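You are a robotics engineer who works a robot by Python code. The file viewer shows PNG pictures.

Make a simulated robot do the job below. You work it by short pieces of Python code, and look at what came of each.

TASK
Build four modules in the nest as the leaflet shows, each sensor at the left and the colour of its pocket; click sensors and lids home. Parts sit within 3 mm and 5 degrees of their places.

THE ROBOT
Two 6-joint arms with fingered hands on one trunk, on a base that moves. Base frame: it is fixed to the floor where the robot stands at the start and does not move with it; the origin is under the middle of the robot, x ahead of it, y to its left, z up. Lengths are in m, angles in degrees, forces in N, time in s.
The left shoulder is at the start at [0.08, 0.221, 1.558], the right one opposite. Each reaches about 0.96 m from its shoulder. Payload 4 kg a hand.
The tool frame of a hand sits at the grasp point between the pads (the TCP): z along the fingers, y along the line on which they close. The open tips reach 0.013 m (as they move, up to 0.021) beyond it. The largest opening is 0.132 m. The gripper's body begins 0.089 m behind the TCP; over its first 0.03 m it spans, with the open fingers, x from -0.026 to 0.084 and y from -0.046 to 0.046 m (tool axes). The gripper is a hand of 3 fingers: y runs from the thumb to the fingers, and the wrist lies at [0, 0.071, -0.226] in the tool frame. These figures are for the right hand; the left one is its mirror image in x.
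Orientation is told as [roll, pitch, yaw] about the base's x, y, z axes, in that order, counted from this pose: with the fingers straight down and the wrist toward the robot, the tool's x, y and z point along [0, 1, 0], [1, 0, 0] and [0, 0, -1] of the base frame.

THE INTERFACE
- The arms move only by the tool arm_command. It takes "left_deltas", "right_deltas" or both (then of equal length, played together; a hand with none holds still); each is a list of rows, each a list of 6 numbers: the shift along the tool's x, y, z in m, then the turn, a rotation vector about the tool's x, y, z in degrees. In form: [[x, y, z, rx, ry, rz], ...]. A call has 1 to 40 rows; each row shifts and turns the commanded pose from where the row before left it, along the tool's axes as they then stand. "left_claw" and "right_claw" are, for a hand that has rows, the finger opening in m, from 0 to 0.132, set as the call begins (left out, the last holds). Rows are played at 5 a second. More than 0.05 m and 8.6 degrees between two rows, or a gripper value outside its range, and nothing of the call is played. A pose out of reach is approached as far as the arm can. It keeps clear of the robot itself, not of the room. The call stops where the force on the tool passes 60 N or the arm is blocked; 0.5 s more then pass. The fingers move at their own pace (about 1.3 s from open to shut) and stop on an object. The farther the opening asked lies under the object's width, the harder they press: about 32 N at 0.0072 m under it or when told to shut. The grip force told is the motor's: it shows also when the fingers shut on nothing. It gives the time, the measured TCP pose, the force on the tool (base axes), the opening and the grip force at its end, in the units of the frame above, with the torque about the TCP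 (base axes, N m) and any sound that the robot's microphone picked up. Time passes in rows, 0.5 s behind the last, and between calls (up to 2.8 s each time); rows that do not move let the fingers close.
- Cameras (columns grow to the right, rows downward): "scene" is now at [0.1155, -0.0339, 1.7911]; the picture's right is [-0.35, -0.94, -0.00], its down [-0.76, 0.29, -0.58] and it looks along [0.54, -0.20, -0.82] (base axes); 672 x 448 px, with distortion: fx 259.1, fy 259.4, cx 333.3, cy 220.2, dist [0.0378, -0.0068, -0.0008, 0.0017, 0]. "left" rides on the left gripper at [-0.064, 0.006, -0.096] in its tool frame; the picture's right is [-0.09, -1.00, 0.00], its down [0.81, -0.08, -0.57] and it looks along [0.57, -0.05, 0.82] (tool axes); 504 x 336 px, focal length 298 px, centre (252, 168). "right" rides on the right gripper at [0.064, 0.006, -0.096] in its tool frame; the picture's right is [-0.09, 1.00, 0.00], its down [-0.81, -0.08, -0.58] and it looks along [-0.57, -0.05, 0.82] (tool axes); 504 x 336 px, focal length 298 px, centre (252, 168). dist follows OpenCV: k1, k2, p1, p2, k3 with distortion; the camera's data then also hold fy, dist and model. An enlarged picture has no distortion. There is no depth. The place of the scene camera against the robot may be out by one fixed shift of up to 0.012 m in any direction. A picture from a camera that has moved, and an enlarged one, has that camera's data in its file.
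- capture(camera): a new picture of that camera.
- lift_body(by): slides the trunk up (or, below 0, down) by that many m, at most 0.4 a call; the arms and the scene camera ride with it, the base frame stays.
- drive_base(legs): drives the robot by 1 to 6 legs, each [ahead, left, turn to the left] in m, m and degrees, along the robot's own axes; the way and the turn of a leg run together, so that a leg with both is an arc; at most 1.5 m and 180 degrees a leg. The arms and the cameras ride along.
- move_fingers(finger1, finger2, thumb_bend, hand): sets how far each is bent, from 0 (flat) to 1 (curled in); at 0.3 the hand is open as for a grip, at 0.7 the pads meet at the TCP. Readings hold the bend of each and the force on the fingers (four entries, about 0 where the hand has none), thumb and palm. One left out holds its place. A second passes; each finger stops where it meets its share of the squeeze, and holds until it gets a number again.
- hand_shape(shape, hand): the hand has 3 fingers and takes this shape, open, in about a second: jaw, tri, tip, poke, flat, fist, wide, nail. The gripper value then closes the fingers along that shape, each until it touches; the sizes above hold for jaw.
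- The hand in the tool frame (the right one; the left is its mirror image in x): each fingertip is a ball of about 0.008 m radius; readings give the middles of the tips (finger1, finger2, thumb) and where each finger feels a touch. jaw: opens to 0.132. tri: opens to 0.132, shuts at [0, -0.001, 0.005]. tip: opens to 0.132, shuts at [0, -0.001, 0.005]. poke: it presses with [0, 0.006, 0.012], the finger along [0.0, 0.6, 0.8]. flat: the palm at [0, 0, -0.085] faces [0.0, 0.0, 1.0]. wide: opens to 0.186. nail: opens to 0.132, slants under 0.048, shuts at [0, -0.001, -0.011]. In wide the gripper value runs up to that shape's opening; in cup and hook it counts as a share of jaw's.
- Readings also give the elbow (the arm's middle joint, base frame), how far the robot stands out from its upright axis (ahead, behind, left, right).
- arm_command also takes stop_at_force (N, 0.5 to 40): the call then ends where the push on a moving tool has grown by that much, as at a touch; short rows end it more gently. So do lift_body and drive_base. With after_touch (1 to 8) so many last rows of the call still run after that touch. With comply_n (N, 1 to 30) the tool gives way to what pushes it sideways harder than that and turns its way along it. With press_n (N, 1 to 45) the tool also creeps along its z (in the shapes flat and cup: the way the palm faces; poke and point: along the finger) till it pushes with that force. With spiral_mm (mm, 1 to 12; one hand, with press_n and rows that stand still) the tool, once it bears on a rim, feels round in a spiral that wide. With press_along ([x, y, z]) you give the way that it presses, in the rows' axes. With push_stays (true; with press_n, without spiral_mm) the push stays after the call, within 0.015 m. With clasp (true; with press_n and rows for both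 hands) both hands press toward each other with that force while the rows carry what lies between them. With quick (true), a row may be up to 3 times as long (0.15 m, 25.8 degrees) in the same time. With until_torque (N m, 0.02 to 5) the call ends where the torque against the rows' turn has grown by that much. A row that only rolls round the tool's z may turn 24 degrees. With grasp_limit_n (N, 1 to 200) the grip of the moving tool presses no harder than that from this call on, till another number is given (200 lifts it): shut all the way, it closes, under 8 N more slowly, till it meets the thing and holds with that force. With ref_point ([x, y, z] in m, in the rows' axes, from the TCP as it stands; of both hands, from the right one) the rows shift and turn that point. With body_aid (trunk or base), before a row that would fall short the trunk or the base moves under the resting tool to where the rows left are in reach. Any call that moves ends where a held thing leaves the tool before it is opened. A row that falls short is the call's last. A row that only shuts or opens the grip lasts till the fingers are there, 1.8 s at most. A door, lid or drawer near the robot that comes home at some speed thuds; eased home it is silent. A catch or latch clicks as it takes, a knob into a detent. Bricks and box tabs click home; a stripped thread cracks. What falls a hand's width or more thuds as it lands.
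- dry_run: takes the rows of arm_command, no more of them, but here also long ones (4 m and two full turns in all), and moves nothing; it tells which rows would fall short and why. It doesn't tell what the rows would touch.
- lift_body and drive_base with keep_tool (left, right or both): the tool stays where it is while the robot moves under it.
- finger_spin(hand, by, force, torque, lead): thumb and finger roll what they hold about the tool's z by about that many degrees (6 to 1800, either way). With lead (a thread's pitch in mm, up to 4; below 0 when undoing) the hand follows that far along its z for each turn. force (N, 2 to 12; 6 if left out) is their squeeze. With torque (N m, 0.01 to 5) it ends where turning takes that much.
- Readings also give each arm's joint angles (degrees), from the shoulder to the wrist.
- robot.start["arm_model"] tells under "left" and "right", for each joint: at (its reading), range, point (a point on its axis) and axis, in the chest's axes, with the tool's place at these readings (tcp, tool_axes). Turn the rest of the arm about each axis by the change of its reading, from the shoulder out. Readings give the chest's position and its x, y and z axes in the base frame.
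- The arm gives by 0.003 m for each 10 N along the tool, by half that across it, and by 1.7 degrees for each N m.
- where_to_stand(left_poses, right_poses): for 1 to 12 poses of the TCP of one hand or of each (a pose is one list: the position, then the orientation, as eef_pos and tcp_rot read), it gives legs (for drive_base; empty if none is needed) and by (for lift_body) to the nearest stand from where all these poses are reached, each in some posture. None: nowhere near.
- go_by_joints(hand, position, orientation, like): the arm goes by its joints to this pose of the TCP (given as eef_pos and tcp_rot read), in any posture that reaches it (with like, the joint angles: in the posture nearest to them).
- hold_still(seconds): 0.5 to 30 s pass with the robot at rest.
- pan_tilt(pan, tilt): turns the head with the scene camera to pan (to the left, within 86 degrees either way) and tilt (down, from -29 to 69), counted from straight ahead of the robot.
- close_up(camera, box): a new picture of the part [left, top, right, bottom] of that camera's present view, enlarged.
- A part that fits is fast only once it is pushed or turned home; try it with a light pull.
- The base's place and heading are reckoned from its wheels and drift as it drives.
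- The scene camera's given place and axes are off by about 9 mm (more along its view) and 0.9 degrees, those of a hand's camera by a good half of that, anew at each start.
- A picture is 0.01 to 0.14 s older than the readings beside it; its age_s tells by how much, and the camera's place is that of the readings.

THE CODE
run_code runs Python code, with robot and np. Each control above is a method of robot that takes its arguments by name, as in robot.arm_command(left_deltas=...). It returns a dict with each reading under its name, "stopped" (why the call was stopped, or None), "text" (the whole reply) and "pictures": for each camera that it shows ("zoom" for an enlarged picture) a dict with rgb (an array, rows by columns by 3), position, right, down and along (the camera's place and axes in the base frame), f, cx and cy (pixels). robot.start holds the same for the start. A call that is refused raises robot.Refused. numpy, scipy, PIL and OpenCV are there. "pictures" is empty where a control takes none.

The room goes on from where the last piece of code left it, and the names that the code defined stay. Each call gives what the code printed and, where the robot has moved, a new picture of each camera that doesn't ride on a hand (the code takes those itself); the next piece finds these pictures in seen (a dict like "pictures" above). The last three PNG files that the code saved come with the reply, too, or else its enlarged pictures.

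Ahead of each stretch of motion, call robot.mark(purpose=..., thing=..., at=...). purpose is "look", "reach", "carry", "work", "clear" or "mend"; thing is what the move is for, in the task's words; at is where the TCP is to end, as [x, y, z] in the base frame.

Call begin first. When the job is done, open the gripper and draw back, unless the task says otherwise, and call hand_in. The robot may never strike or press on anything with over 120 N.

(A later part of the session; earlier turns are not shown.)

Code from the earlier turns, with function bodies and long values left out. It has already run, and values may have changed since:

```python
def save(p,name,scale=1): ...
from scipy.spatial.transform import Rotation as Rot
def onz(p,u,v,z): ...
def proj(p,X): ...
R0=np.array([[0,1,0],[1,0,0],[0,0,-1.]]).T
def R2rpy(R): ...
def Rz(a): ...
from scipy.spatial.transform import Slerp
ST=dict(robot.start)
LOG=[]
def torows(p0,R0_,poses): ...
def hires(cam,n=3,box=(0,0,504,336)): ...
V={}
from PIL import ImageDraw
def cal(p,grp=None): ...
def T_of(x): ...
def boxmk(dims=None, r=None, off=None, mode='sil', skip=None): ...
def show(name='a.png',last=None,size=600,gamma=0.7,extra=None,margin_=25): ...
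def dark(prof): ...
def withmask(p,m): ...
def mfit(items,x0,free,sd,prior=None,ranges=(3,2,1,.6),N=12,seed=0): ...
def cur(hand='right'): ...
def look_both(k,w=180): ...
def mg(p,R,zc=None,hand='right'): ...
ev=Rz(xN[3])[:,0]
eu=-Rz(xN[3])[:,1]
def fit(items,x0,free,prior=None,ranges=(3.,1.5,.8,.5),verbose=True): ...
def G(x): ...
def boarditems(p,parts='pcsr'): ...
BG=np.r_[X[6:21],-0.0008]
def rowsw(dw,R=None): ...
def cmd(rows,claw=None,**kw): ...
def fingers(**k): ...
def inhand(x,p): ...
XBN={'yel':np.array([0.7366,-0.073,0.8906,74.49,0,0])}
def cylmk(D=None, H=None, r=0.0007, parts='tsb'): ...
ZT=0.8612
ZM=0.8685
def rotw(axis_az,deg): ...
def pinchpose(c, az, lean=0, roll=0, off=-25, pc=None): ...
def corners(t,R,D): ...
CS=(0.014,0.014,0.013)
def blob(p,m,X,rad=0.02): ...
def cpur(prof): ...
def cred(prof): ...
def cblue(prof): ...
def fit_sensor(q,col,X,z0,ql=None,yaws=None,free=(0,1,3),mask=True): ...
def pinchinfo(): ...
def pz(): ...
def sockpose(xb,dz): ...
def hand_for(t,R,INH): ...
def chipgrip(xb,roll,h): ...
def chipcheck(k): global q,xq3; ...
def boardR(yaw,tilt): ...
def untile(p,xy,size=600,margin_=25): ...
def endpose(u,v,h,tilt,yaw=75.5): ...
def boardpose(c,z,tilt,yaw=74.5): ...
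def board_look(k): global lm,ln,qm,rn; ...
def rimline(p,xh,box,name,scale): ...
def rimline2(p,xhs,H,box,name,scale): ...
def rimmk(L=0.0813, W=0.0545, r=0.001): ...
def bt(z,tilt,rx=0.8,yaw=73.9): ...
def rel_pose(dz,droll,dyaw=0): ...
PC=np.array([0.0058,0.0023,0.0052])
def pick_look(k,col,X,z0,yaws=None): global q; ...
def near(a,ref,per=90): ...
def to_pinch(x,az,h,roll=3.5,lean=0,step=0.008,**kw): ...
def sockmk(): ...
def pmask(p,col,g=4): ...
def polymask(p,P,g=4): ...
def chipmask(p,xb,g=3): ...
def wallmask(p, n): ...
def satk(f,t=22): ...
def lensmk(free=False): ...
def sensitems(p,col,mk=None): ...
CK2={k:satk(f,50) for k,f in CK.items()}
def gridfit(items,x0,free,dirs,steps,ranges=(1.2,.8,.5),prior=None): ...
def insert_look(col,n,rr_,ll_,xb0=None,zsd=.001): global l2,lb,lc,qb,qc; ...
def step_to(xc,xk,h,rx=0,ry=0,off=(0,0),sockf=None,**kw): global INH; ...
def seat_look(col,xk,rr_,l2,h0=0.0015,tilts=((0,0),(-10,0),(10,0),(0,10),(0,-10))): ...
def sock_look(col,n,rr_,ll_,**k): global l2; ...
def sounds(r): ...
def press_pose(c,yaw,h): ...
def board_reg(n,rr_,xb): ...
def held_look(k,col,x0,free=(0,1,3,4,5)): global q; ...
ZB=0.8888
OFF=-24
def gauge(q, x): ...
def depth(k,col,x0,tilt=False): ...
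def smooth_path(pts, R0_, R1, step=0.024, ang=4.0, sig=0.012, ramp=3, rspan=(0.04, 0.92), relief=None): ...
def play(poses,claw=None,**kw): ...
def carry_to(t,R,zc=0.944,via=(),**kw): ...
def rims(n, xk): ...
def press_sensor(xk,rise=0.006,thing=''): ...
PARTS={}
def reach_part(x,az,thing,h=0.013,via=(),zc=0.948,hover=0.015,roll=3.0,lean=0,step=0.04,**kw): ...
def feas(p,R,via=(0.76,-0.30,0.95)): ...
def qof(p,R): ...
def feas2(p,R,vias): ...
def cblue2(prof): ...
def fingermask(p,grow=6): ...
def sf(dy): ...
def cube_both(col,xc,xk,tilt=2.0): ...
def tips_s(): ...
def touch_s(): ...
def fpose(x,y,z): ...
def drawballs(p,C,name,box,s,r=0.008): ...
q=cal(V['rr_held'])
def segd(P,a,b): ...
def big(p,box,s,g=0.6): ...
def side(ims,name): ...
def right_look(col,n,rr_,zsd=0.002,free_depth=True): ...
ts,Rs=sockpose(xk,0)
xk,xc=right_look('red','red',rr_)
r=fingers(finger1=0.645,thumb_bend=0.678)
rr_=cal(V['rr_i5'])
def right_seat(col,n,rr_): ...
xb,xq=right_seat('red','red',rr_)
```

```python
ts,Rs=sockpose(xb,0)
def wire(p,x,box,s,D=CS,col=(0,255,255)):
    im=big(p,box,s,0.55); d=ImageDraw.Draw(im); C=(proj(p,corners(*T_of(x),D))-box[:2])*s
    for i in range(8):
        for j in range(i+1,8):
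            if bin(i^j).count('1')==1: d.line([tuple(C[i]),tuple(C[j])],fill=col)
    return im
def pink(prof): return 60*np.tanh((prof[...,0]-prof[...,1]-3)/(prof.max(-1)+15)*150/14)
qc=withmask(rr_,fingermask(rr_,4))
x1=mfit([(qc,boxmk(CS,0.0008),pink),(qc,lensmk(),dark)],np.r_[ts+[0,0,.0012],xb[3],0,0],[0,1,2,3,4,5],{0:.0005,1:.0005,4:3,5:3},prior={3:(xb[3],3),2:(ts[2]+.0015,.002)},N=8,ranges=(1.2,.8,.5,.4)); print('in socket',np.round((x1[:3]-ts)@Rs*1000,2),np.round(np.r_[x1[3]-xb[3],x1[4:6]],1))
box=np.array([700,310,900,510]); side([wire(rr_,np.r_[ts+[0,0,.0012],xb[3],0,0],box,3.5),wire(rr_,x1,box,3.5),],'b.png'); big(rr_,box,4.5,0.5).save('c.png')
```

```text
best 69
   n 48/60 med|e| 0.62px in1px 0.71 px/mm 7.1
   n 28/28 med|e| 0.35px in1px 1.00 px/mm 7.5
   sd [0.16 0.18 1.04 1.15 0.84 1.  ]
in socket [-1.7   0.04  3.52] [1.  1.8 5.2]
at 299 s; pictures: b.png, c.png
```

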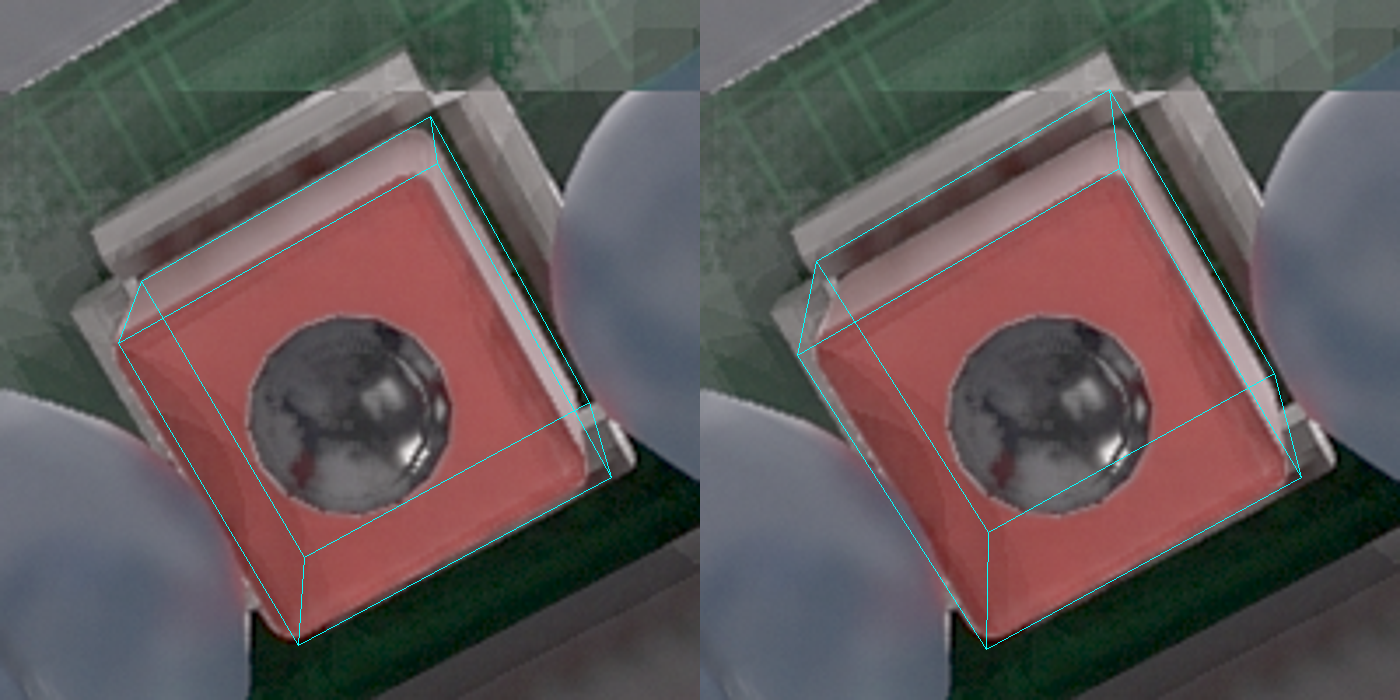

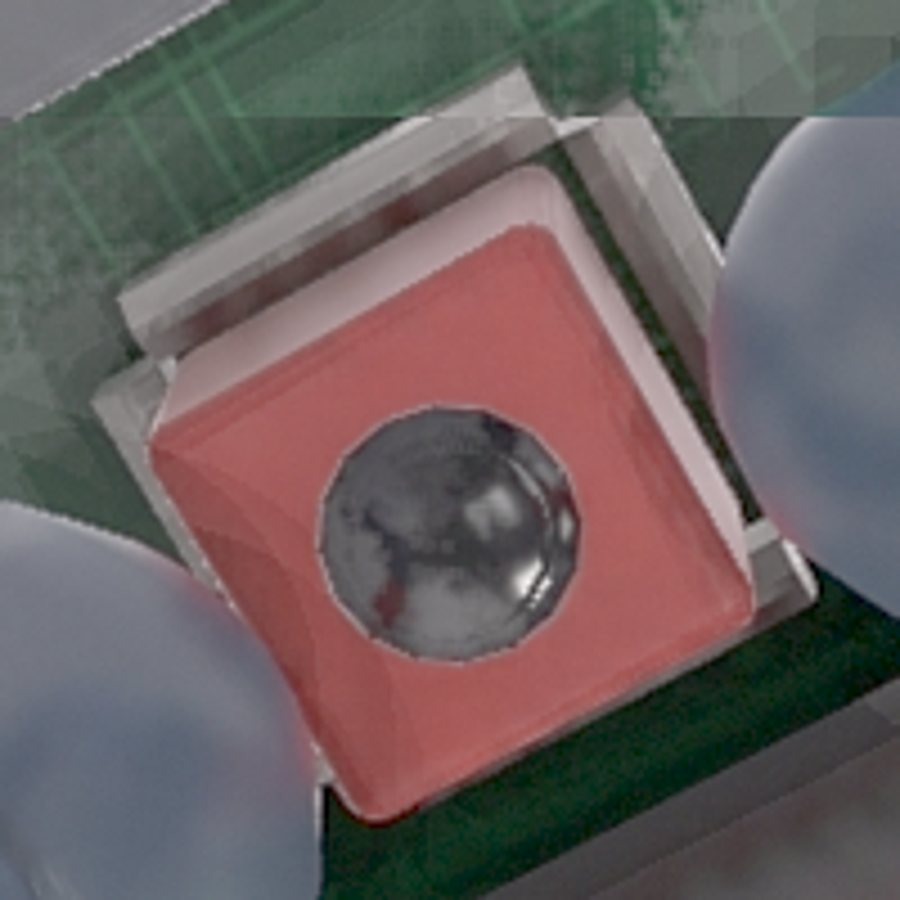

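```python
xk=np.r_[xb[:4],0,0]; ts,Rs=sockpose(xk,0); S0=(ts.copy(),Rs.copy())
robot.mark(purpose='work',thing='red sensor',at=[float(a) for a in ts+[0,0,0.027]])
p0,R_=cur(); Ru=rotw(137-90,2.5)@Rz(137)@R0; Sl=Slerp([0,1],Rot.from_matrix([R_,Ru])); c0=p0+R_@PC
P=[]
for f,dz in ((0.05,0.004),(0.35,0.007),(0.7,0.008),(1.0,0.008)):
    R=Sl(f).as_matrix(); P.append((c0+[0,0,dz]+Rs[:,1]*0.0005-R@PC,R))
r=play(P); print(tips_s())
r=fingers(finger1=0.722,thumb_bend=0.725); print(tips_s())
```

```text
rows 4 ik ((np.float64(24.9), 5, 1), array([-48.,  17.,   0.,  65., -37., -87., -81.]))
t 300.5 stopped stopped in row 4 (right hand): the held thing left the tool; the commanded pose is now the measured one | pos [0.7827, 0.0714, 0.9208] rot [11.4, 0.6, 138.1] F [-0.2, 0.7, 0.4] open 0.0196 grip 0.0 q [-49.6, 27.7, 0.0, 46.8, -39.3, -90.3, -83.1]
  extra {"right joints allow a turn about the tool's z of": [30.0, -80.0], 'stopped in row 4 (right hand)': 'the held thing left the tool; the commanded pose is now the measured one'}
  tips [[0.0117, 0.0182, 0.0072], [-0.0118, 0.1016, -0.0116], [-0.0001, -0.0145, 0.0049]] ff [0.0, 0.0, 0.0, 0.0, 0.1, 0.1]
[[  3.7  17.5  27.7]
 [  0.2 -17.1  27.9]]
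t 301.9 stopped None | pos [0.7817, 0.0714, 0.9218] rot [11.5, 0.6, 138.1] F [0.6, -0.6, -0.7] open 0.0046 grip 0.0 q [-49.6, 27.8, 0.0, 46.5, -39.3, -90.4, -83.1]
  extra {'left_mean force': [-0.16, 0.02, -0.09], 'right_mean force': [0.23, -0.14, 0.07]}
  tips [[0.0117, 0.0103, 0.0036], [-0.0118, 0.1016, -0.0116], [0.0004, -0.0055, 0.003]] bend [0.69, 0.03, 0.72] ff [0.1, 0.0, 0.0, 0.0, 0.0, 0.1]
[[ 0.6 11.6 31.3]
 [ 3.7 -7.5 29.8]]
at 302 s; pictures: scene
```

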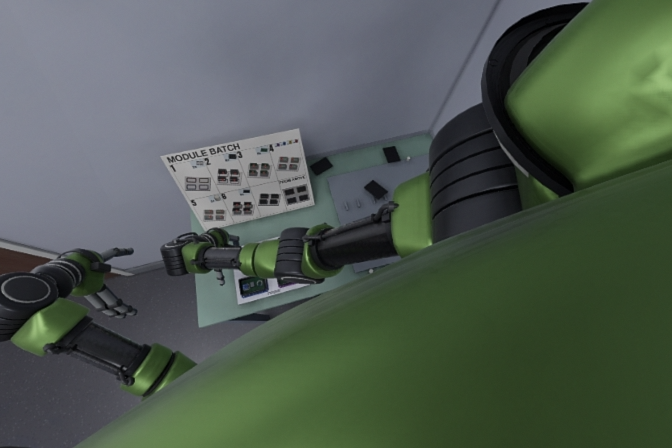

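```python
print(ST['time_s'],ST['right_eef_pos'],ST['right_tcp_rot'],ST['right_bend'],len(LOG))
rr_,ll_=look_both('r_p0',120); save(rr_,'b.png',0.7); save(ll_,'c.png')
```

```text
301.9 [0.7817, 0.0714, 0.9218] [11.5, 0.6, 138.1] [0.69, 0.03, 0.72] 154
at 302 s; pictures: b.png, c.png
```

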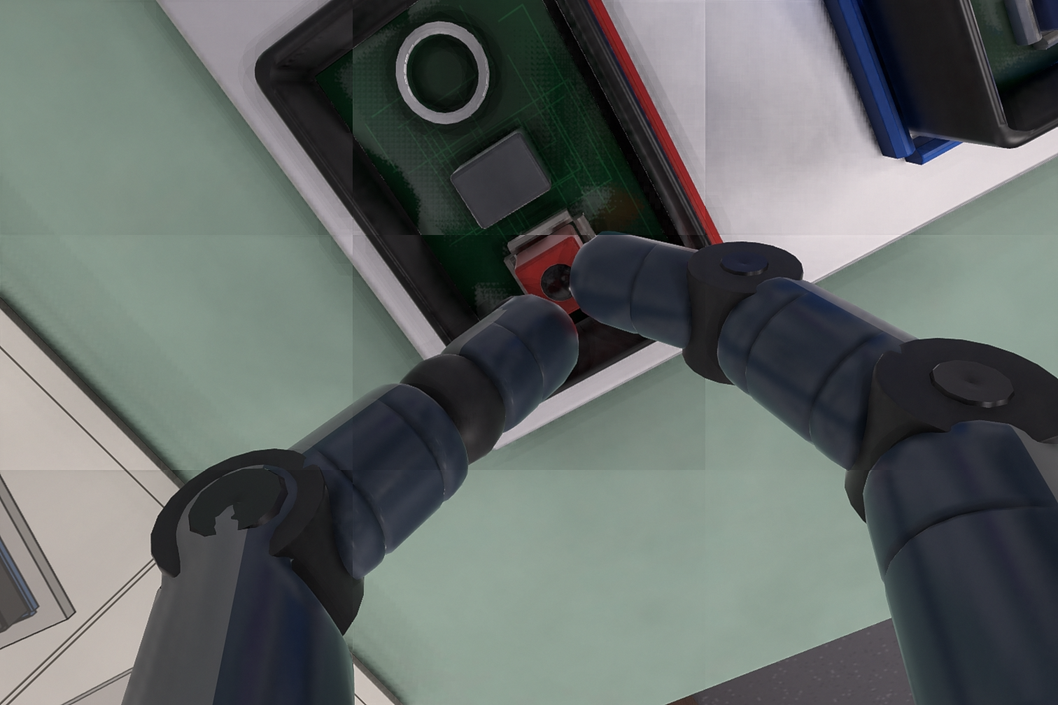

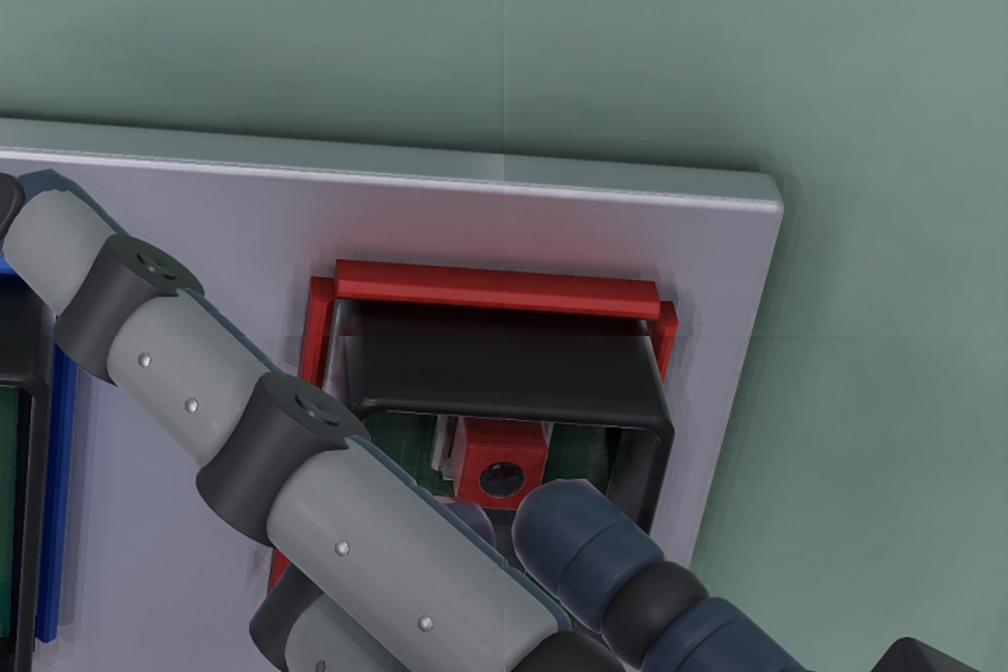

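```python
qb=withmask(rr_,pmask(rr_,'red')); xb=mfit(boarditems(qb,'scr'),np.r_[xk[:4],0,0],[0,1,2,3],{0:.001,1:.001,2:.001,3:1},prior={2:(ZB,.001)},N=6,ranges=(2.5,1.2,.8,.5)); print(xb)
xk=np.r_[xb[:4],0,0]; ts,Rs=sockpose(xk,0); S0=(ts.copy(),Rs.copy())
p0,R_=cur(); Sl=Slerp([0,1],Rot.from_matrix([R_,Ru]))
def pp(h,f=1.0): R=Sl(f).as_matrix(); return ts+Rs[:,1]*0.002+[0,0,h]-R@np.array([0.006,0.0,0.0045]),R
robot.mark(purpose='work',thing='red sensor',at=[float(a) for a in pp(0.022)[0]])
P=[pp(0.0295,0.5),pp(0.0285)]+[pp(h) for h in (0.027,0.025,0.023,0.021,0.019,0.017,0.015)]
r=cmd(torows(p0,R_,P),stop_at_force=14,grasp_limit_n=30); print(sounds(r),tips_s(),touch_s())
```

```text
best 78
   n 16/56 med|e| 0.55px in1px 0.62 px/mm 6.4
   n 40/42 med|e| 1.26px in1px 0.23 px/mm 7.1
   n 48/48 med|e| 0.30px in1px 0.98 px/mm 7.4
   sd [0.1  0.08 0.5  0.23]
[ 0.771   0.0467  0.8884 73.9763  0.      0.    ]
t 304.6 stopped stopped in row 9 (right hand): the force on the tool changed by as much as was asked; the commanded pose now lies on the row's line, as far along as the tool got | pos [0.78, 0.0749, 0.9155] rot [0.0, -2.3, 137.2] F [-0.7, 0.6, 6.5] open 0.003 grip 3.3 q [-48.9, 18.1, 0.0, 61.9, -37.5, -85.7, -79.0]
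  extra {'right_touch': [None, None, [0.0049, -0.0098, 0.014]], "right joints allow a turn about the tool's z of": [260.0, -80.0], 'heard': 'snap', 'stopped in row 9 (right hand)': "the force on the tool changed by as much as was asked; the commanded pose now lies on the row's line, as far along as the tool got"}
  tips [[0.0122, 0.0054, 0.0032], [-0.0118, 0.1016, -0.0116], [0.0005, -0.0095, 0.004]] ff [0.0, 0.0, 0.0, 0.1, 6.2, 0.1]
['heard: snap'] [[-1.5  9.5 25.2]
 [ 2.3 -9.  23.7]] [None, None, array([-1.6, -6.9, 13.7])]
at 305 s; pictures: scene
```

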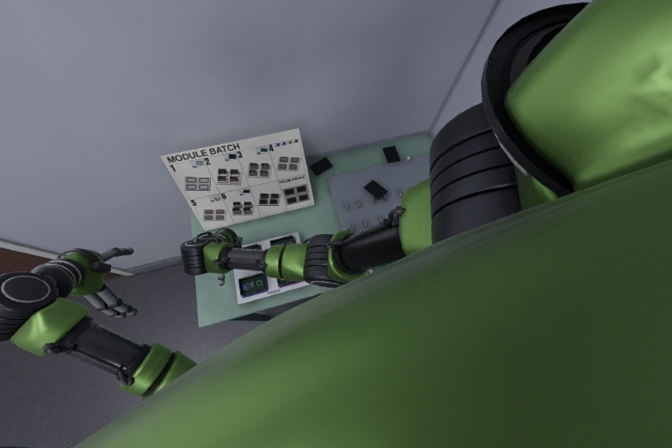

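```python
p0,R_=cur(); robot.mark(purpose='clear',thing='red sensor',at=[float(a) for a in p0+[0,0,0.027]])
r=cmd(rowsw([[0,0,0.007],[-0.001,-0.002,0.012],[-0.001,-0.003,0.008]])); r=fingers(finger1=0.635,thumb_bend=0.645)
XBN['red'][:2]=xk[:2]; XBN['red'][3]=xk[3]
rr_,ll_=look_both('r_s',120); xb,xq=sock_look('red','red',rr_,ll_,tilts=((0,0),)); save(rr_,'b.png',0.7)
XBN['red']=board_reg('red',rr_,xb)
```

```text
t 306.5 stopped None | pos [0.7794, 0.0683, 0.9401] rot [0.0, -2.3, 137.1] F [-0.1, 0.0, -0.2] open 0.0009 grip 0.0 q [-48.7, 16.0, 0.0, 69.3, -37.4, -89.7, -82.4]
  extra {"right joints allow a turn about the tool's z of": [70.0, -80.0]}
  tips [[0.0122, 0.0054, 0.0032], [-0.0118, 0.1016, -0.0116], [0.0005, -0.0061, 0.0035]] ff [0.0, 0.1, 0.1, 0.0, 0.0, 0.0]
t 307.3 stopped None | pos [0.7794, 0.0683, 0.94] rot [0.0, -2.3, 137.1] F [0.3, -0.2, 0.6] open 0.0248 grip 0.1 q [-48.7, 16.0, 0.0, 69.3, -37.4, -89.7, -82.4]
  extra {'left_mean force': [0.13, -0.06, 0.0], 'right_mean force': [-0.05, 0.41, -0.06]}
  tips [[0.0118, 0.0189, 0.0053], [-0.0118, 0.1016, -0.0116], [-0.0004, -0.0187, 0.0034]] bend [0.63, 0.03, 0.64] ff [0.1, 0.0, 0.0, 0.0, 0.1, 0.0]
  best 81
   n 30/56 med|e| 0.27px in1px 0.70 px/mm 5.8
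   n 35/42 med|e| 1.55px in1px 0.20 px/mm 6.5
   n 48/48 med|e| 0.26px in1px 1.00 px/mm 7.0
   sd [0.12 0.09 0.46 0.19]
   n 26/48 med|e| 0.33px in1px 0.96 px/mm 5.4
   sd [0.15 0.18]
board [ 0.7717  0.0457  0.8893 74.4958  0.      0.    ] left sees it at [-1.51  1.28  0.  ]
   n 51/60 med|e| 0.82px in1px 0.53 px/mm 6.0
   n 27/28 med|e| 0.46px in1px 0.63 px/mm 6.2
   n 28/28 med|e| 0.35px in1px 1.00 px/mm 5.8
   n 44/60 med|e| 0.73px in1px 0.61 px/mm 5.7
   sd [0.14 0.15 0.12 0.86 0.76 0.95]
in socket [-0.62  0.3   0.73] [-0.3  1.1  2.5]
tips [[ -1.1  20.2  48.5]
 [ -7.5 -18.9  48.8]]
bottom corners [[-7.6, -6.7, 0.9], [-7.6, 7.3, 1.2], [6.3, -6.7, 0.3], [6.4, 7.3, 0.6]]
  best 24
   n 25/160 med|e| 0.47px in1px 0.96 px/mm 8.4
   sd [0.29 0.44 0.82 0.23 0.2  0.2 ]
  nest seen at [1.42 0.67 0.35] [ 0.02  0.02 -0.02]
board in pocket [-2.22 -0.95 12.67] -0.11
at 307 s; pictures: scene, a.png, b.png
```

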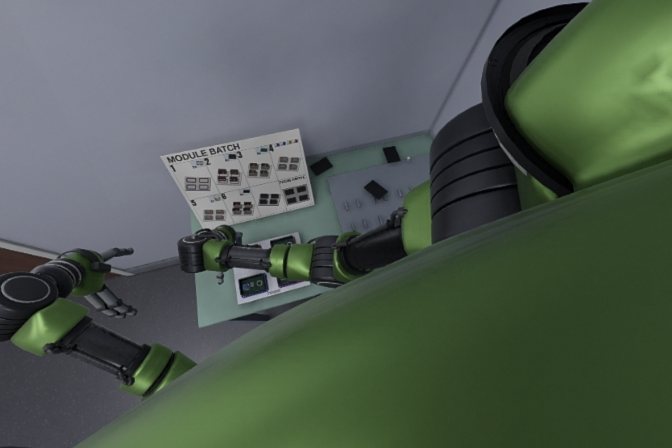

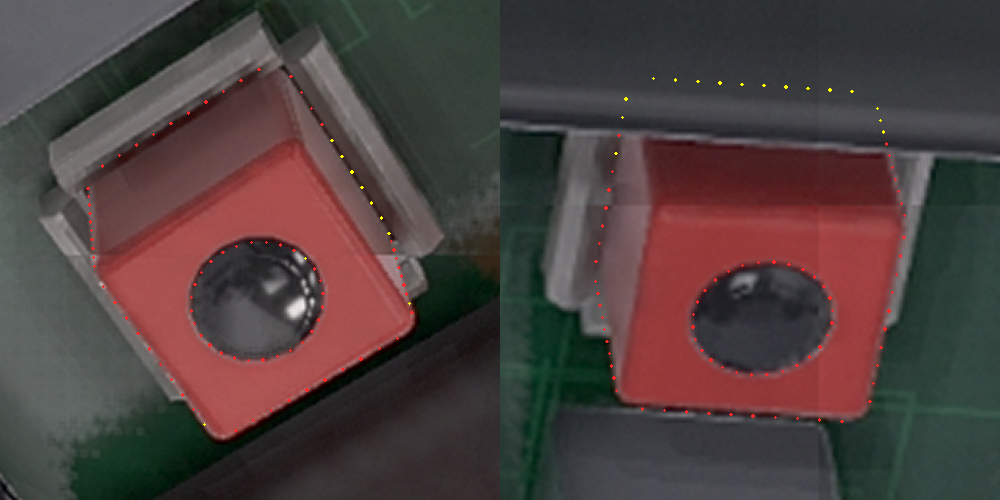

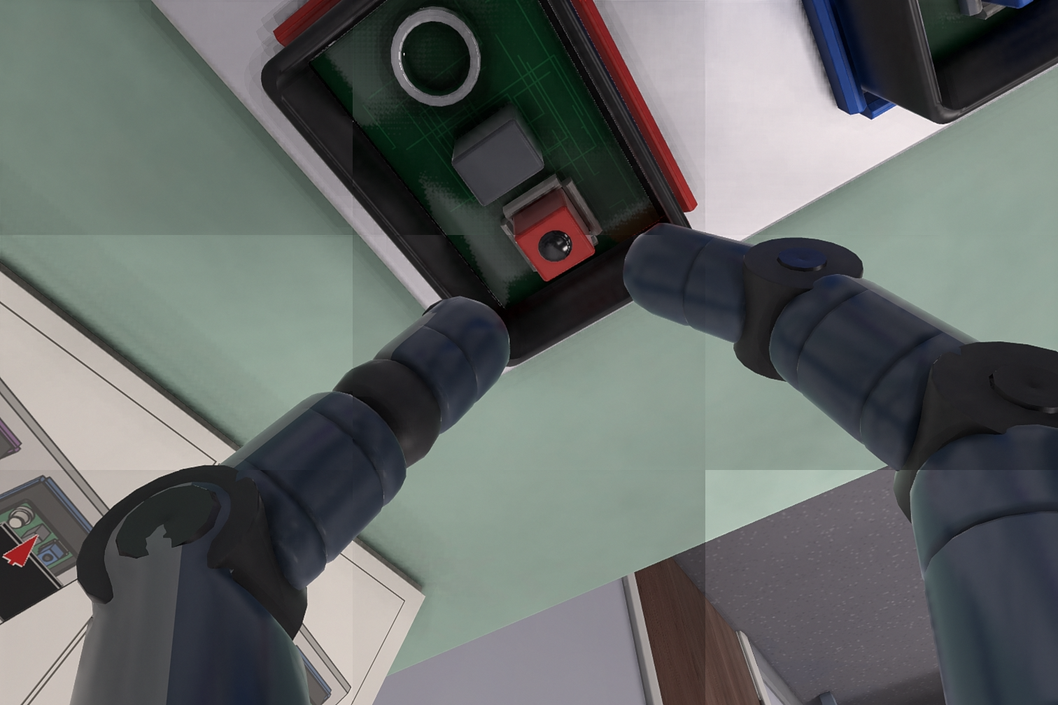

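```python
ims=[]
for k in ('rr_h','rr_d'):
    p=cal(V[k]); u,v=proj(p,PARTS['c2'][:3]+[0,0,.007])[0].astype(int); print(k,u,v,proj(p,PARTS['c1'][:3])[0]); u=min(u,1512-110); v=max(v,110); ims.append(big(p,(u-110,v-110,u+110,v+110),3,0.9))
p=cal(V['rr_s']); t,R=T_of(xb); u,v=proj(p,t+R[:,0]*BG[11]+[0,0,.005])[0].astype(int); v=max(v,110); ims.append(big(p,(u-110,v-110,u+110,v+110),3,0.7))
side(ims,'b.png')
print([k for k in V.keys()])
```

```text
rr_h 1411 233 [1285.212   572.0298]
rr_d 1453 249 [1316.7351  624.5663]
['r0', 'l0', 'r1', 'l1', 'r2', 'r3', 'r4', 'l4', 'l4b', 'r5', 'l5', 'r6', 'r7', 'r8', 'l8', 'r9', 'r10', 'r11', 'l11', 'r12', 'l12', 'r13', 'r14', 'r15', 'l15', 'r16', 'l16', 'r17', 'l17', 'r18', 'r19', 'r20', 'r21', 'r22', 'l22', 'r23', 'l23', 'r24', 'l24', 'r25', 'l25', 'r26', 'r27', 'r28', 'r29', 'r30', 'l30', 'r31', 'l31', 'r32', 'l32', 'r33', 'l33', 'r34', 'l34', 'r35', 'l35', 'r36', 'r37', 'rt', 'rg', 'r38', 'l38', 'r39', 'l39', 'r40', 'l40', 'r41', 'l41', 'r42', 'l42', 'r43', 'l43', 'r44', 'l44', 'r45', 'l45', 'r46', 'l46', 'r47', 'l47', 'r48', 'l48', 'r49', 'l49', 'r50', 'r51', 'l51', 'r52', 'l52', 'r53', 'l53', 'r54', 'l54', 'r55', 'l55', 'r56', 'r57', 'r58', 'r59', 'l59', 'l59w', 'r60', 'l60', 'r61', 'l61', 'r62', 'l62', 'r63', 'l63', 'r64', 'l64', 'r65', 'r66', 'l66', 'l66s', 'r66s', 'r67', 'r68', 'r69', 'r70', 'l70', 'r71', 'l71', 'r72', 'l72', 'r73', 'l73', 'r74', 'l74', 'r75', 'l75', 'r76', 'l76', 'r77', 'l77', 'r78', 'l78', 'r79', 'l79', 'r80', 'r81', 'r82', 'r83', 'l83', 'r84', 'r85', 'r86', 'l86', 'r87', 'l87', 'r88', 'l88', 'r89', 'l89', 'r90', 'l90', 'r91', 'l91', 'r92', 'l92', 'l92w', 'l93red', 'l93blue', 'r94', 'rb_h', 'rb_d', 'rb_held', 'rb_i1', 'lb_i1', 'rb_i2', 'lb_i2', 'rb_i3', 'lb_i3', 'rb_i4', 'lb_i4', 'rb_n1', 'lb_n1', 'rb_n2', 'lb_n2',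 'rb_s', 'lb_s', 'rr_h', 'rr_d', 'rr_held', 'rr_i1', 'lr_i1', 'rr_i2', 'rr_i3', 'rr_i4', 'rr_i5', 'rr_p0', 'lr_p0', 'rr_s', 'lr_s']
at 307 s; pictures: b.png
```

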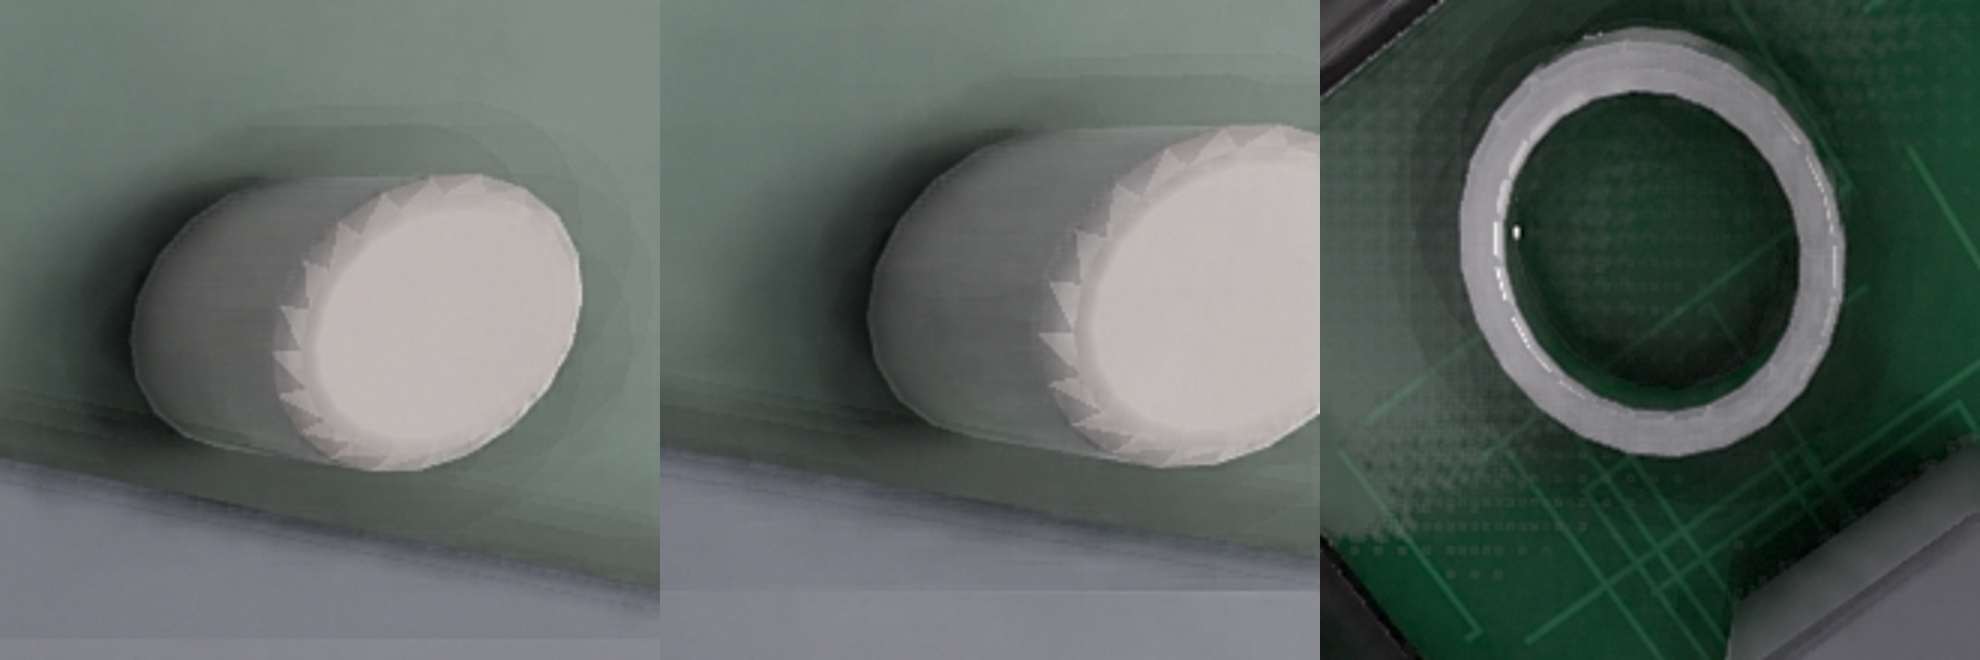

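```python
p=cal(V['rr_h'])
def notgrn(prof): return 60*np.tanh((prof[...,0]-prof[...,1]+6)/8)
x=fit([(p,cylmk(),notgrn)],np.r_[PARTS['c2'][:2],ZT,0,0,0,.013,.013],[0,1],ranges=(6,4,3,2,1))
x=fit([(p,cylmk(),'any')],x,[0,1,6,7],ranges=(1,.6,.4)); print(x); show('a.png',size=500)
e=[onz(p,u,v,ZM) for u,v in ((1100,240),(1500,315))]; print([(a@eu,a@ev) for a in e],x[:3]@eu,x[:3]@ev)
def ringpose(xb,dz): t,R=T_of(np.r_[xb[:4],0,0]); return t+R[:,0]*BG[11]+[0,0,dz],R
for n in ('blue','pur','red','yel'):
    print(n,XBN[n].round(4),[mg(*pinchpose(ringpose(XBN[n],0.022)[0],az,0,3,off=OFF)) for az in (165,175,185,-15,5)])
for c in ('c1','c2'):
    print(c,[(az,feas2(*pinchpose(PARTS[c][:3]+[0,0,.013],az,0,3,off=OFF),[(0.66,-0.17)])) for az in (80,100,120,140,160)])
```

```text
n 45/48 med|e| 0.46px in1px 0.87 px/mm 7.0
   sd [0.17 0.23]
   n 47/48 med|e| 0.13px in1px 0.98 px/mm 7.0
   sd [0.07 0.18 0.18 0.45]
[ 0.5075 -0.2976  0.8612  0.      0.      0.      0.0129  0.0135]
[(np.float64(0.5776442825056295), np.float64(-0.1936355619529427)), (np.float64(0.577109855884355), np.float64(-0.13482028507659896))] 0.5683202130907271 -0.15194829433612364
blue [ 0.6688  0.074   0.8895 75.6305  0.      0.    ] ['21(j5,el79)', '26(j5,el81)', '32(j5,el83)', '28(j5,el85)', '16(j5,el81)']
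pur [ 0.6367 -0.0434  0.8883 73.0427  0.      0.    ] ['23(j5,el98)', '29(j5,el99)', '35(j5,el100)', '21(j5,el100)', '10(j5,el97)']
red [ 0.7703  0.045   0.8889 74.4789  0.      0.    ] ['30(j5,el73)', '36(j5,el75)', '42(j5,el77)', '22(j5,el73)', '12(j5,el69)']
yel [ 0.7392 -0.0721  0.8888 74.7703  0.      0.    ] ['34(j5,el92)', '40(j5,el93)', '46(j5,el95)', '13(j5,el89)', '3(j5,el86)']
c1 [(80, 'ok'), (100, 'ok'), (120, 'ok'), (140, 'ok'), (160, 'ok')]
c2 [(80, 'ok'), (100, 'ok'), (120, 'ok'), (140, 'ok'), (160, 'ok')]
at 307 s; pictures: scene, a.png
```

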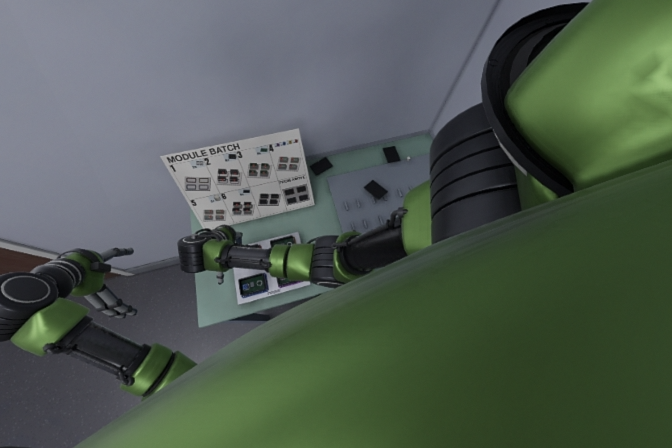

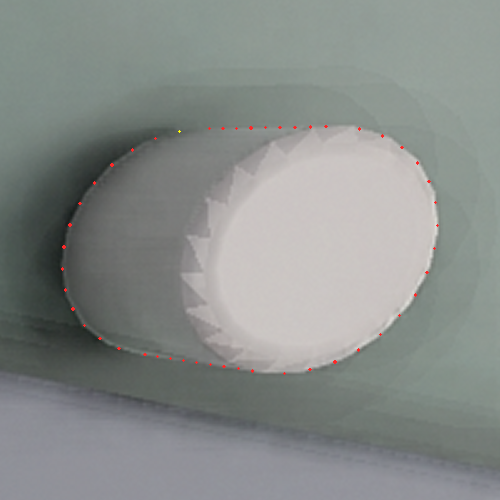

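```python
PARTS['c2']=np.r_[x[:3],0,0,0]
CD,CH=0.013,0.0133
def neut(prof): # white cylinder against the bluish mat, the green table or the board
    r,g,b=prof[...,0],prof[...,1],prof[...,2]; return 60*np.tanh((2*r-g-b+4)/(prof.max(-1)+30)*150/14)
def cyl_look(k,X,z0,take=True,rg=(5,4,3,2,1)):
    global q
    if take: V['r'+k]=hires('right',3)
    q=cal(V['r'+k]); qm=withmask(q,fingermask(q,3))
    x=mfit([(qm,cylmk(CD,CH),neut)],np.r_[X[:2],z0,0,0,0],[0,1],{0:.003,1:.003},N=8,ranges=rg)
    x=fit([(qm,cylmk(CD,CH),'any')],x,[0,1],ranges=(.8,.5,.4)); L=fit.last; x2=fit([(qm,cylmk(CD,CH),'any')],x,[0,1,2],ranges=(.5,.4),verbose=False)
    p_,R_=q['tcp']; Rp=Rz(R2rpy(R_)[2]-OFF); print(x,'pinch centre (along,across,up)',np.round((p_+R_@PC-x[:3])@Rp*1000,1),'by size',np.round((p_+R_@PC-x2[:3])@Rp*1000,1)); show('a.png',last=L,size=450); return x
xs=PARTS['c1'].copy()
r=reach_part(xs,163,'white cylinder',via=[(0.66,-0.17)],hover=0.017); print(r and r['stopped'])
if r:
    V['rc1_h']=hires('right',3); save(V['rc1_h'],'b.png',0.7); xs=cyl_look('c1_h',xs,ZM,take=False)
```

```text
rows 14 ik ((np.float64(22.7), 1, 12), array([  -1.,  -43.,    0.,  113.,  -36.,  -49., -115.]))
t 311.2 stopped None | pos [0.5614, -0.3059, 0.9028] rot [1.2, -2.5, 138.7] F [0.8, 0.1, -0.6] open 0.0249 grip 0.0 q [-4.1, -43.6, 0.0, 112.9, -38.0, -50.4, -110.8]
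  extra {"right joints allow a turn about the tool's z of": [110.0, -10.0]}
  tips [[0.0118, 0.0189, 0.0053], [-0.0118, 0.1016, -0.0116], [-0.0004, -0.0187, 0.0034]] ff [0.1, 0.0, 0.1, 0.0, 0.1, 0.1]
None
  best 31
   n 48/48 med|e| 1.01px in1px 0.46 px/mm 6.8
   sd [0.22 0.26]
   n 47/48 med|e| 0.42px in1px 0.98 px/mm 6.8
   sd [0.09 0.1 ]
[ 0.559  -0.3099  0.8685  0.      0.      0.    ] pinch centre (along,across,up) [ 3.2 -0.4 29.6] by size [ 3.  -0.8 28.7]
at 311 s; pictures: scene, b.png, a.png
```

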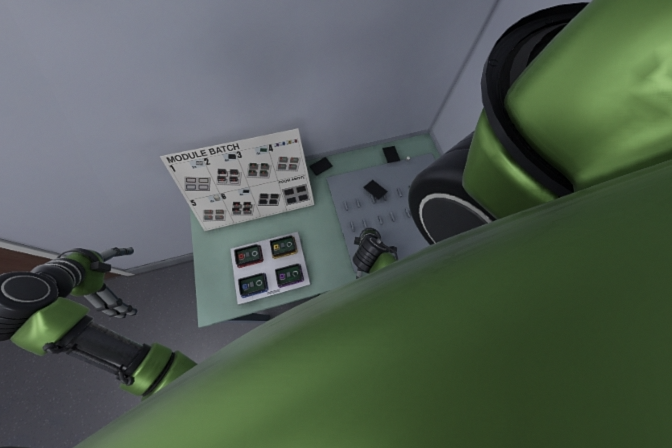

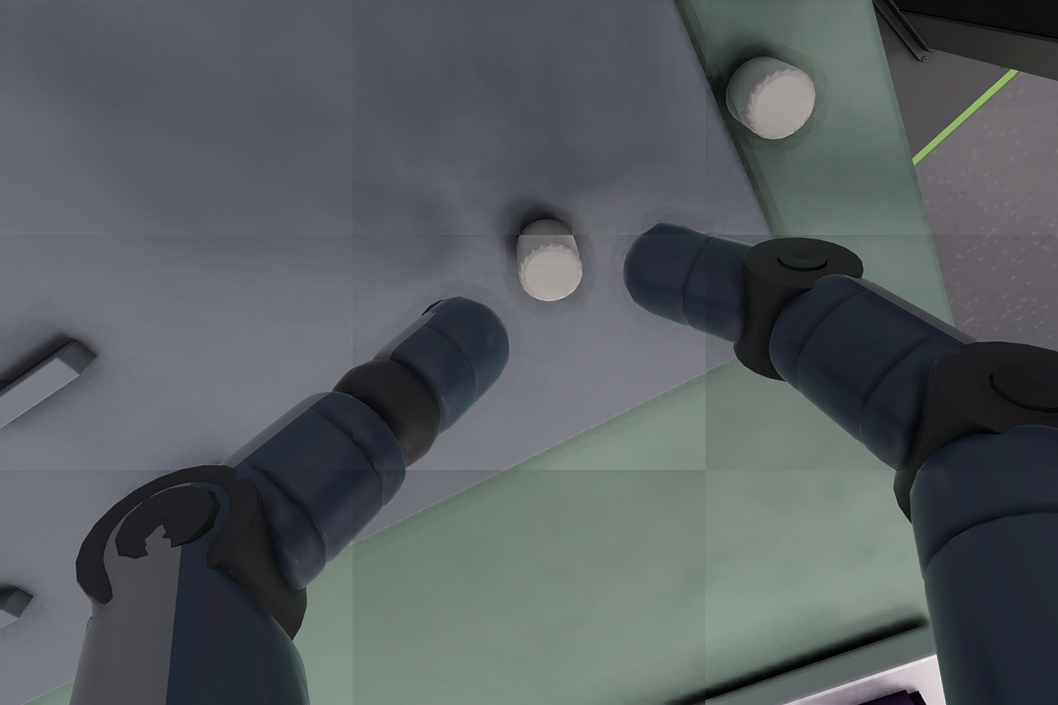

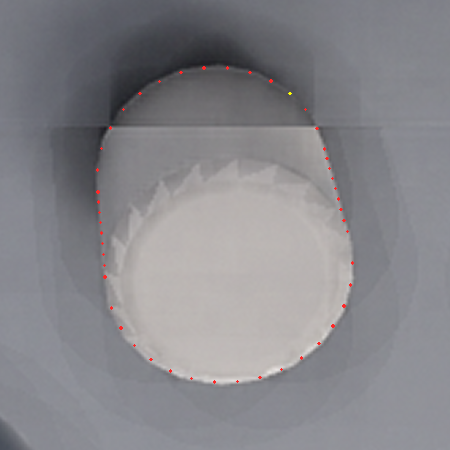

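```python
pG,RG=pinchpose(np.r_[xs[:2],xs[2]+0.013],163,0,3.0,off=OFF)
robot.mark(purpose='reach',thing='white cylinder',at=[float(a) for a in pG])
r=to_pinch(xs,163,0.013,roll=3.0,grasp_limit_n=5); print(r and r['stopped'])
xs=cyl_look('c1_d',xs,ZM)
p_,R_=q['tcp']; drawballs(q,p_+np.array(ST['right_fingertips'])[[0,2]]@R_.T,'b.png',np.array([560,250,1060,620]),2)
```

```text
right rows 3 ik (np.float64(23.3), 1, 0) [  -0.  -42.    0.  109.  -37.  -47. -114.]
t 312.2 stopped None | pos [0.5657, -0.3077, 0.8858] rot [1.2, -2.6, 139.2] F [-0.2, -0.5, -0.2] open 0.0249 grip 0.0 q [-2.8, -42.0, 0.0, 109.3, -38.5, -47.9, -111.1]
  extra {"right joints allow a turn about the tool's z of": [120.0, -10.0]}
  err mm [-0.4  0.4  0.9] deg [-0.09 -0.18  0.3 ]
None
  best 19
   n 48/48 med|e| 1.63px in1px 0.33 px/mm 7.6
   sd [0.25 0.3 ]
   n 41/48 med|e| 0.54px in1px 0.76 px/mm 7.6
   sd [0.1  0.13]
[ 0.5576 -0.3097  0.8685  0.      0.      0.    ] pinch centre (along,across,up) [-0.8 -0.4 13.9] by size [-1.  -1.2 12. ]
at 312 s; pictures: scene, a.png, b.png
```

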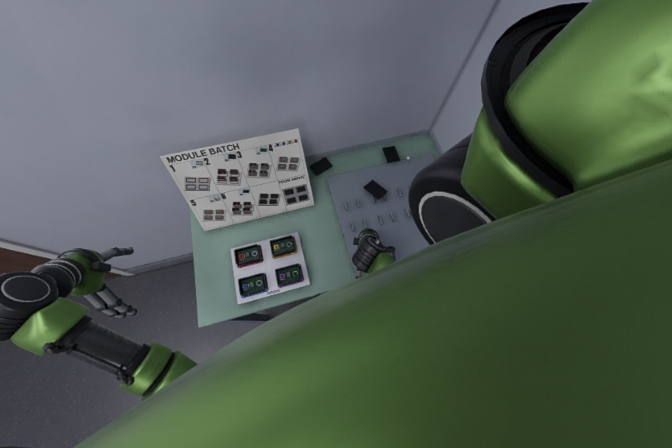

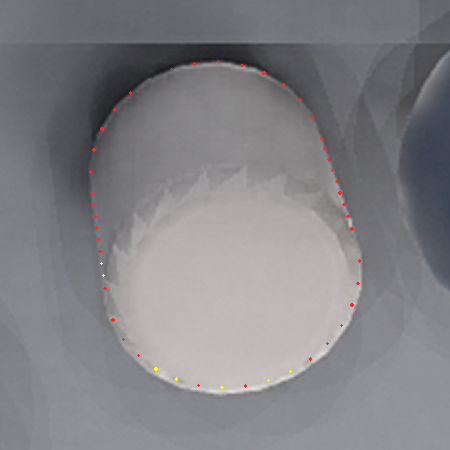

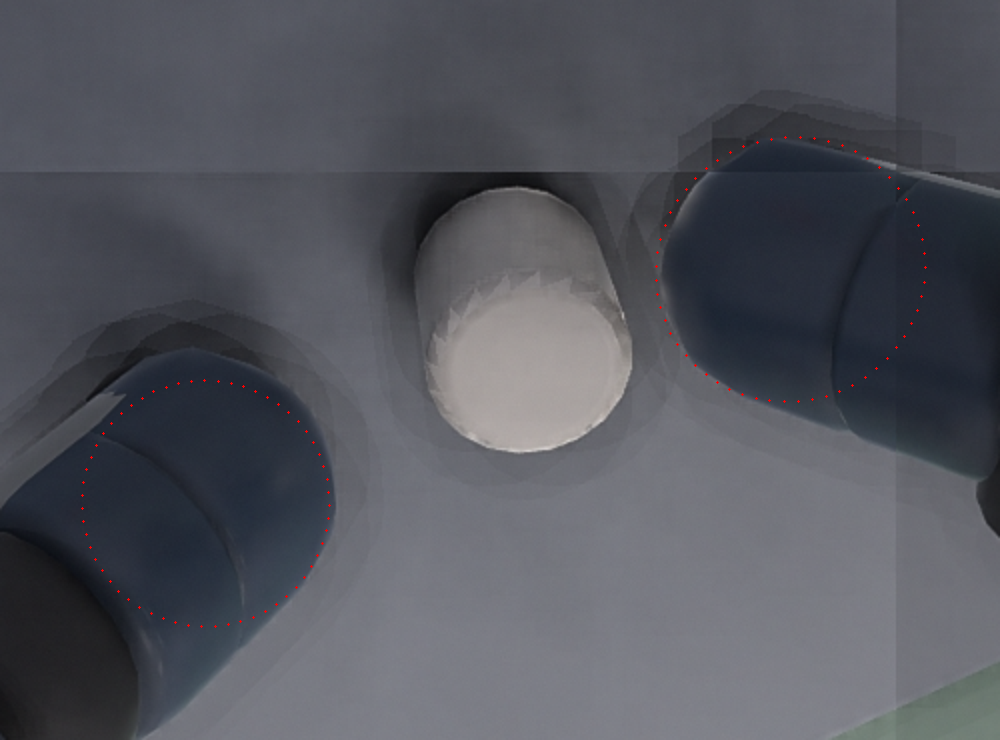

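```python
r=fingers(finger1=0.715,thumb_bend=0.695); pinchinfo()
def cyl_held(k,x0,take=True):
    global q
    if take: V['r'+k]=hires('right',3)
    q=cal(V['r'+k]); qm=withmask(q,fingermask(q,3)); pr={4:(x0[4],4),5:(x0[5],4)}
    x=mfit([(qm,cylmk(CD,CH),neut)],x0,[0,1],{0:.001,1:.001},N=5,ranges=(2.5,2,1))
    x=mfit([(qm,cylmk(CD,CH),'any')],x,[0,1,4,5],{0:.0004,1:.0004,4:2,5:2},prior=pr,N=6,ranges=(1,.7,.5,.35)); L=fit.last
    x2=fit([(qm,cylmk(CD,CH),'any')],x,[0,1,2,4,5],prior=pr,ranges=(.5,.35),verbose=False)
    p_,R_=q['tcp']; Rp=Rz(R2rpy(R_)[2]-OFF); T=p_+np.array(ST['right_fingertips'])[[0,2]]@R_.T
    print(x,'pinch centre',np.round((p_+R_@PC-x[:3])@Rp*1000,1),'by size',np.round((p_+R_@PC-x2[:3])@Rp*1000,1),x2[4:6].round(1),'tips',np.round((T-x[:3])@Rp*1000,1).tolist()); show('a.png',last=L,size=600); return x
x0=xs.copy(); x0[2]+=0.001; x0[3]=163-90
x=cyl_held('c1_held',x0)
```

```text
t 313.6 stopped None | pos [0.5654, -0.3078, 0.8857] rot [1.2, -2.6, 139.2] F [0.8, -0.4, 0.6] open 0.0116 grip 2.3 q [-2.7, -42.0, 0.0, 109.3, -38.5, -47.9, -111.1]
  extra {'left_mean force': [0.17, 0.06, -0.3], 'right_mean force': [0.1, 0.09, -0.03], 'right_touch': [[0.0093, 0.0065, 0.0054], None, [0.0026, -0.0038, 0.0051]]}
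  tips [[0.0115, 0.0126, 0.0067], [-0.0118, 0.1016, -0.0116], [-0.0001, -0.0111, 0.0047]] bend [0.67, 0.03, 0.69] ff [2.3, 0.0, 0.1, 0.0, 2.4, 0.0]
D 26.5 ff 2.3,2.4 contacts below the tips -0.8 -0.2
  best 11
   n 32/48 med|e| 2.04px in1px 0.22 px/mm 7.6
   sd [0.35 0.32]
  best 25
   n 28/48 med|e| 0.30px in1px 0.96 px/mm 7.6
   sd [0.21 0.18 1.86 1.82]
[ 0.559  -0.3107  0.8695 73.      0.5362  2.966 ] pinch centre [ 0.9 -0.7 12.9] by size [ 0.6 -1.3 11.1] [0.1 0.1] tips [[12.7, 0.3, 11.9], [-13.7, -0.6, 12.6]]
at 314 s; pictures: scene, a.png
```

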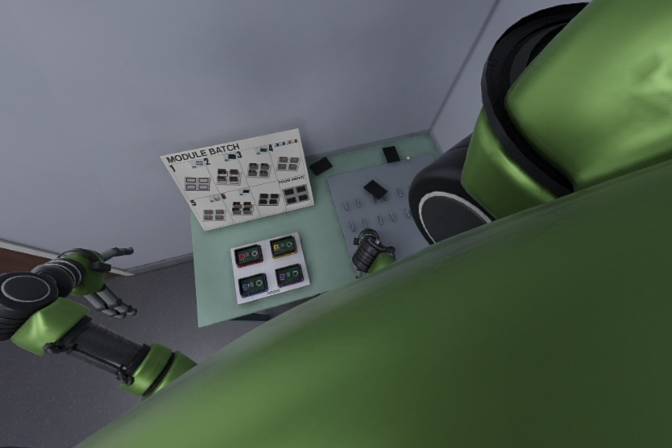

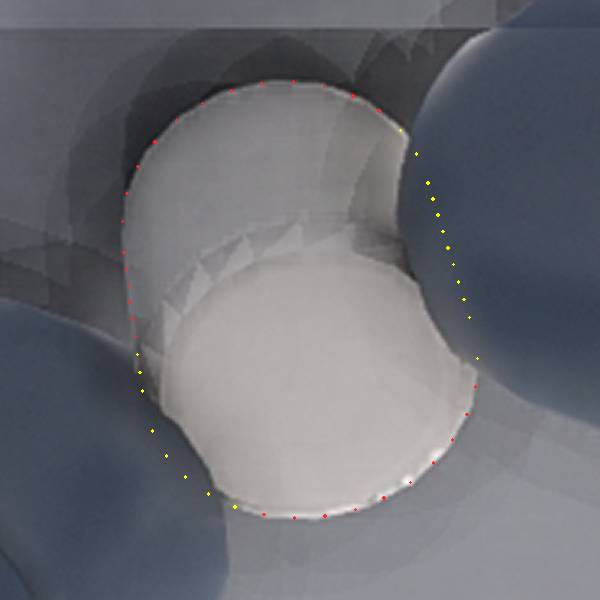

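```python
p_,R_=q['tcp']; xh=np.r_[x[:3],73,0,0]; xh[:3]+=np.array([0,0,0.0009])+Rz(163)[:,1]*0.0003; INH=inhand(xh,q)
ts,_=ringpose(XBN['blue'],0.0155); Rs=Rz(73+19); pt,Rt=hand_for(ts,Rs,INH)
robot.mark(purpose='carry',thing='white cylinder',at=[float(a) for a in pt])
r=carry_to(ts,Rs); print(r and r['stopped']); pinchinfo()
if r:
    rr_,ll_=look_both('c1_i1',120); save(ll_,'b.png'); save(rr_,'c.png',0.7)
```

```text
target [0.6667 0.0571 0.9219] [  1.2  -2.5 158.3] 30(j5,el83)
rows 21 ik ((np.float64(22.6), 1, 2), array([-60.,   3.,   0.,  83., -37., -85., -91.]))
t 319.0 stopped None | pos [0.6689, 0.0562, 0.9195] rot [1.0, -2.7, 158.2] F [0.0, 0.7, -0.3] open 0.0115 grip 2.1 q [-60.3, 2.6, 0.0, 83.0, -37.5, -85.1, -90.7]
  extra {'right_touch': [[0.009, 0.008, 0.0045], None, [0.0033, -0.0037, 0.005]], "right joints allow a turn about the tool's z of": [60.0, -70.0]}
  tips [[0.0115, 0.0126, 0.0067], [-0.0118, 0.1016, -0.0116], [-0.0001, -0.0111, 0.0047]] ff [2.2, 0.0, 0.0, 0.0, 2.4, 0.1]
None
D 26.5 ff 2.2,2.4 contacts below the tips -1.8 -0.3
at 319 s; pictures: scene, b.png, c.png
```

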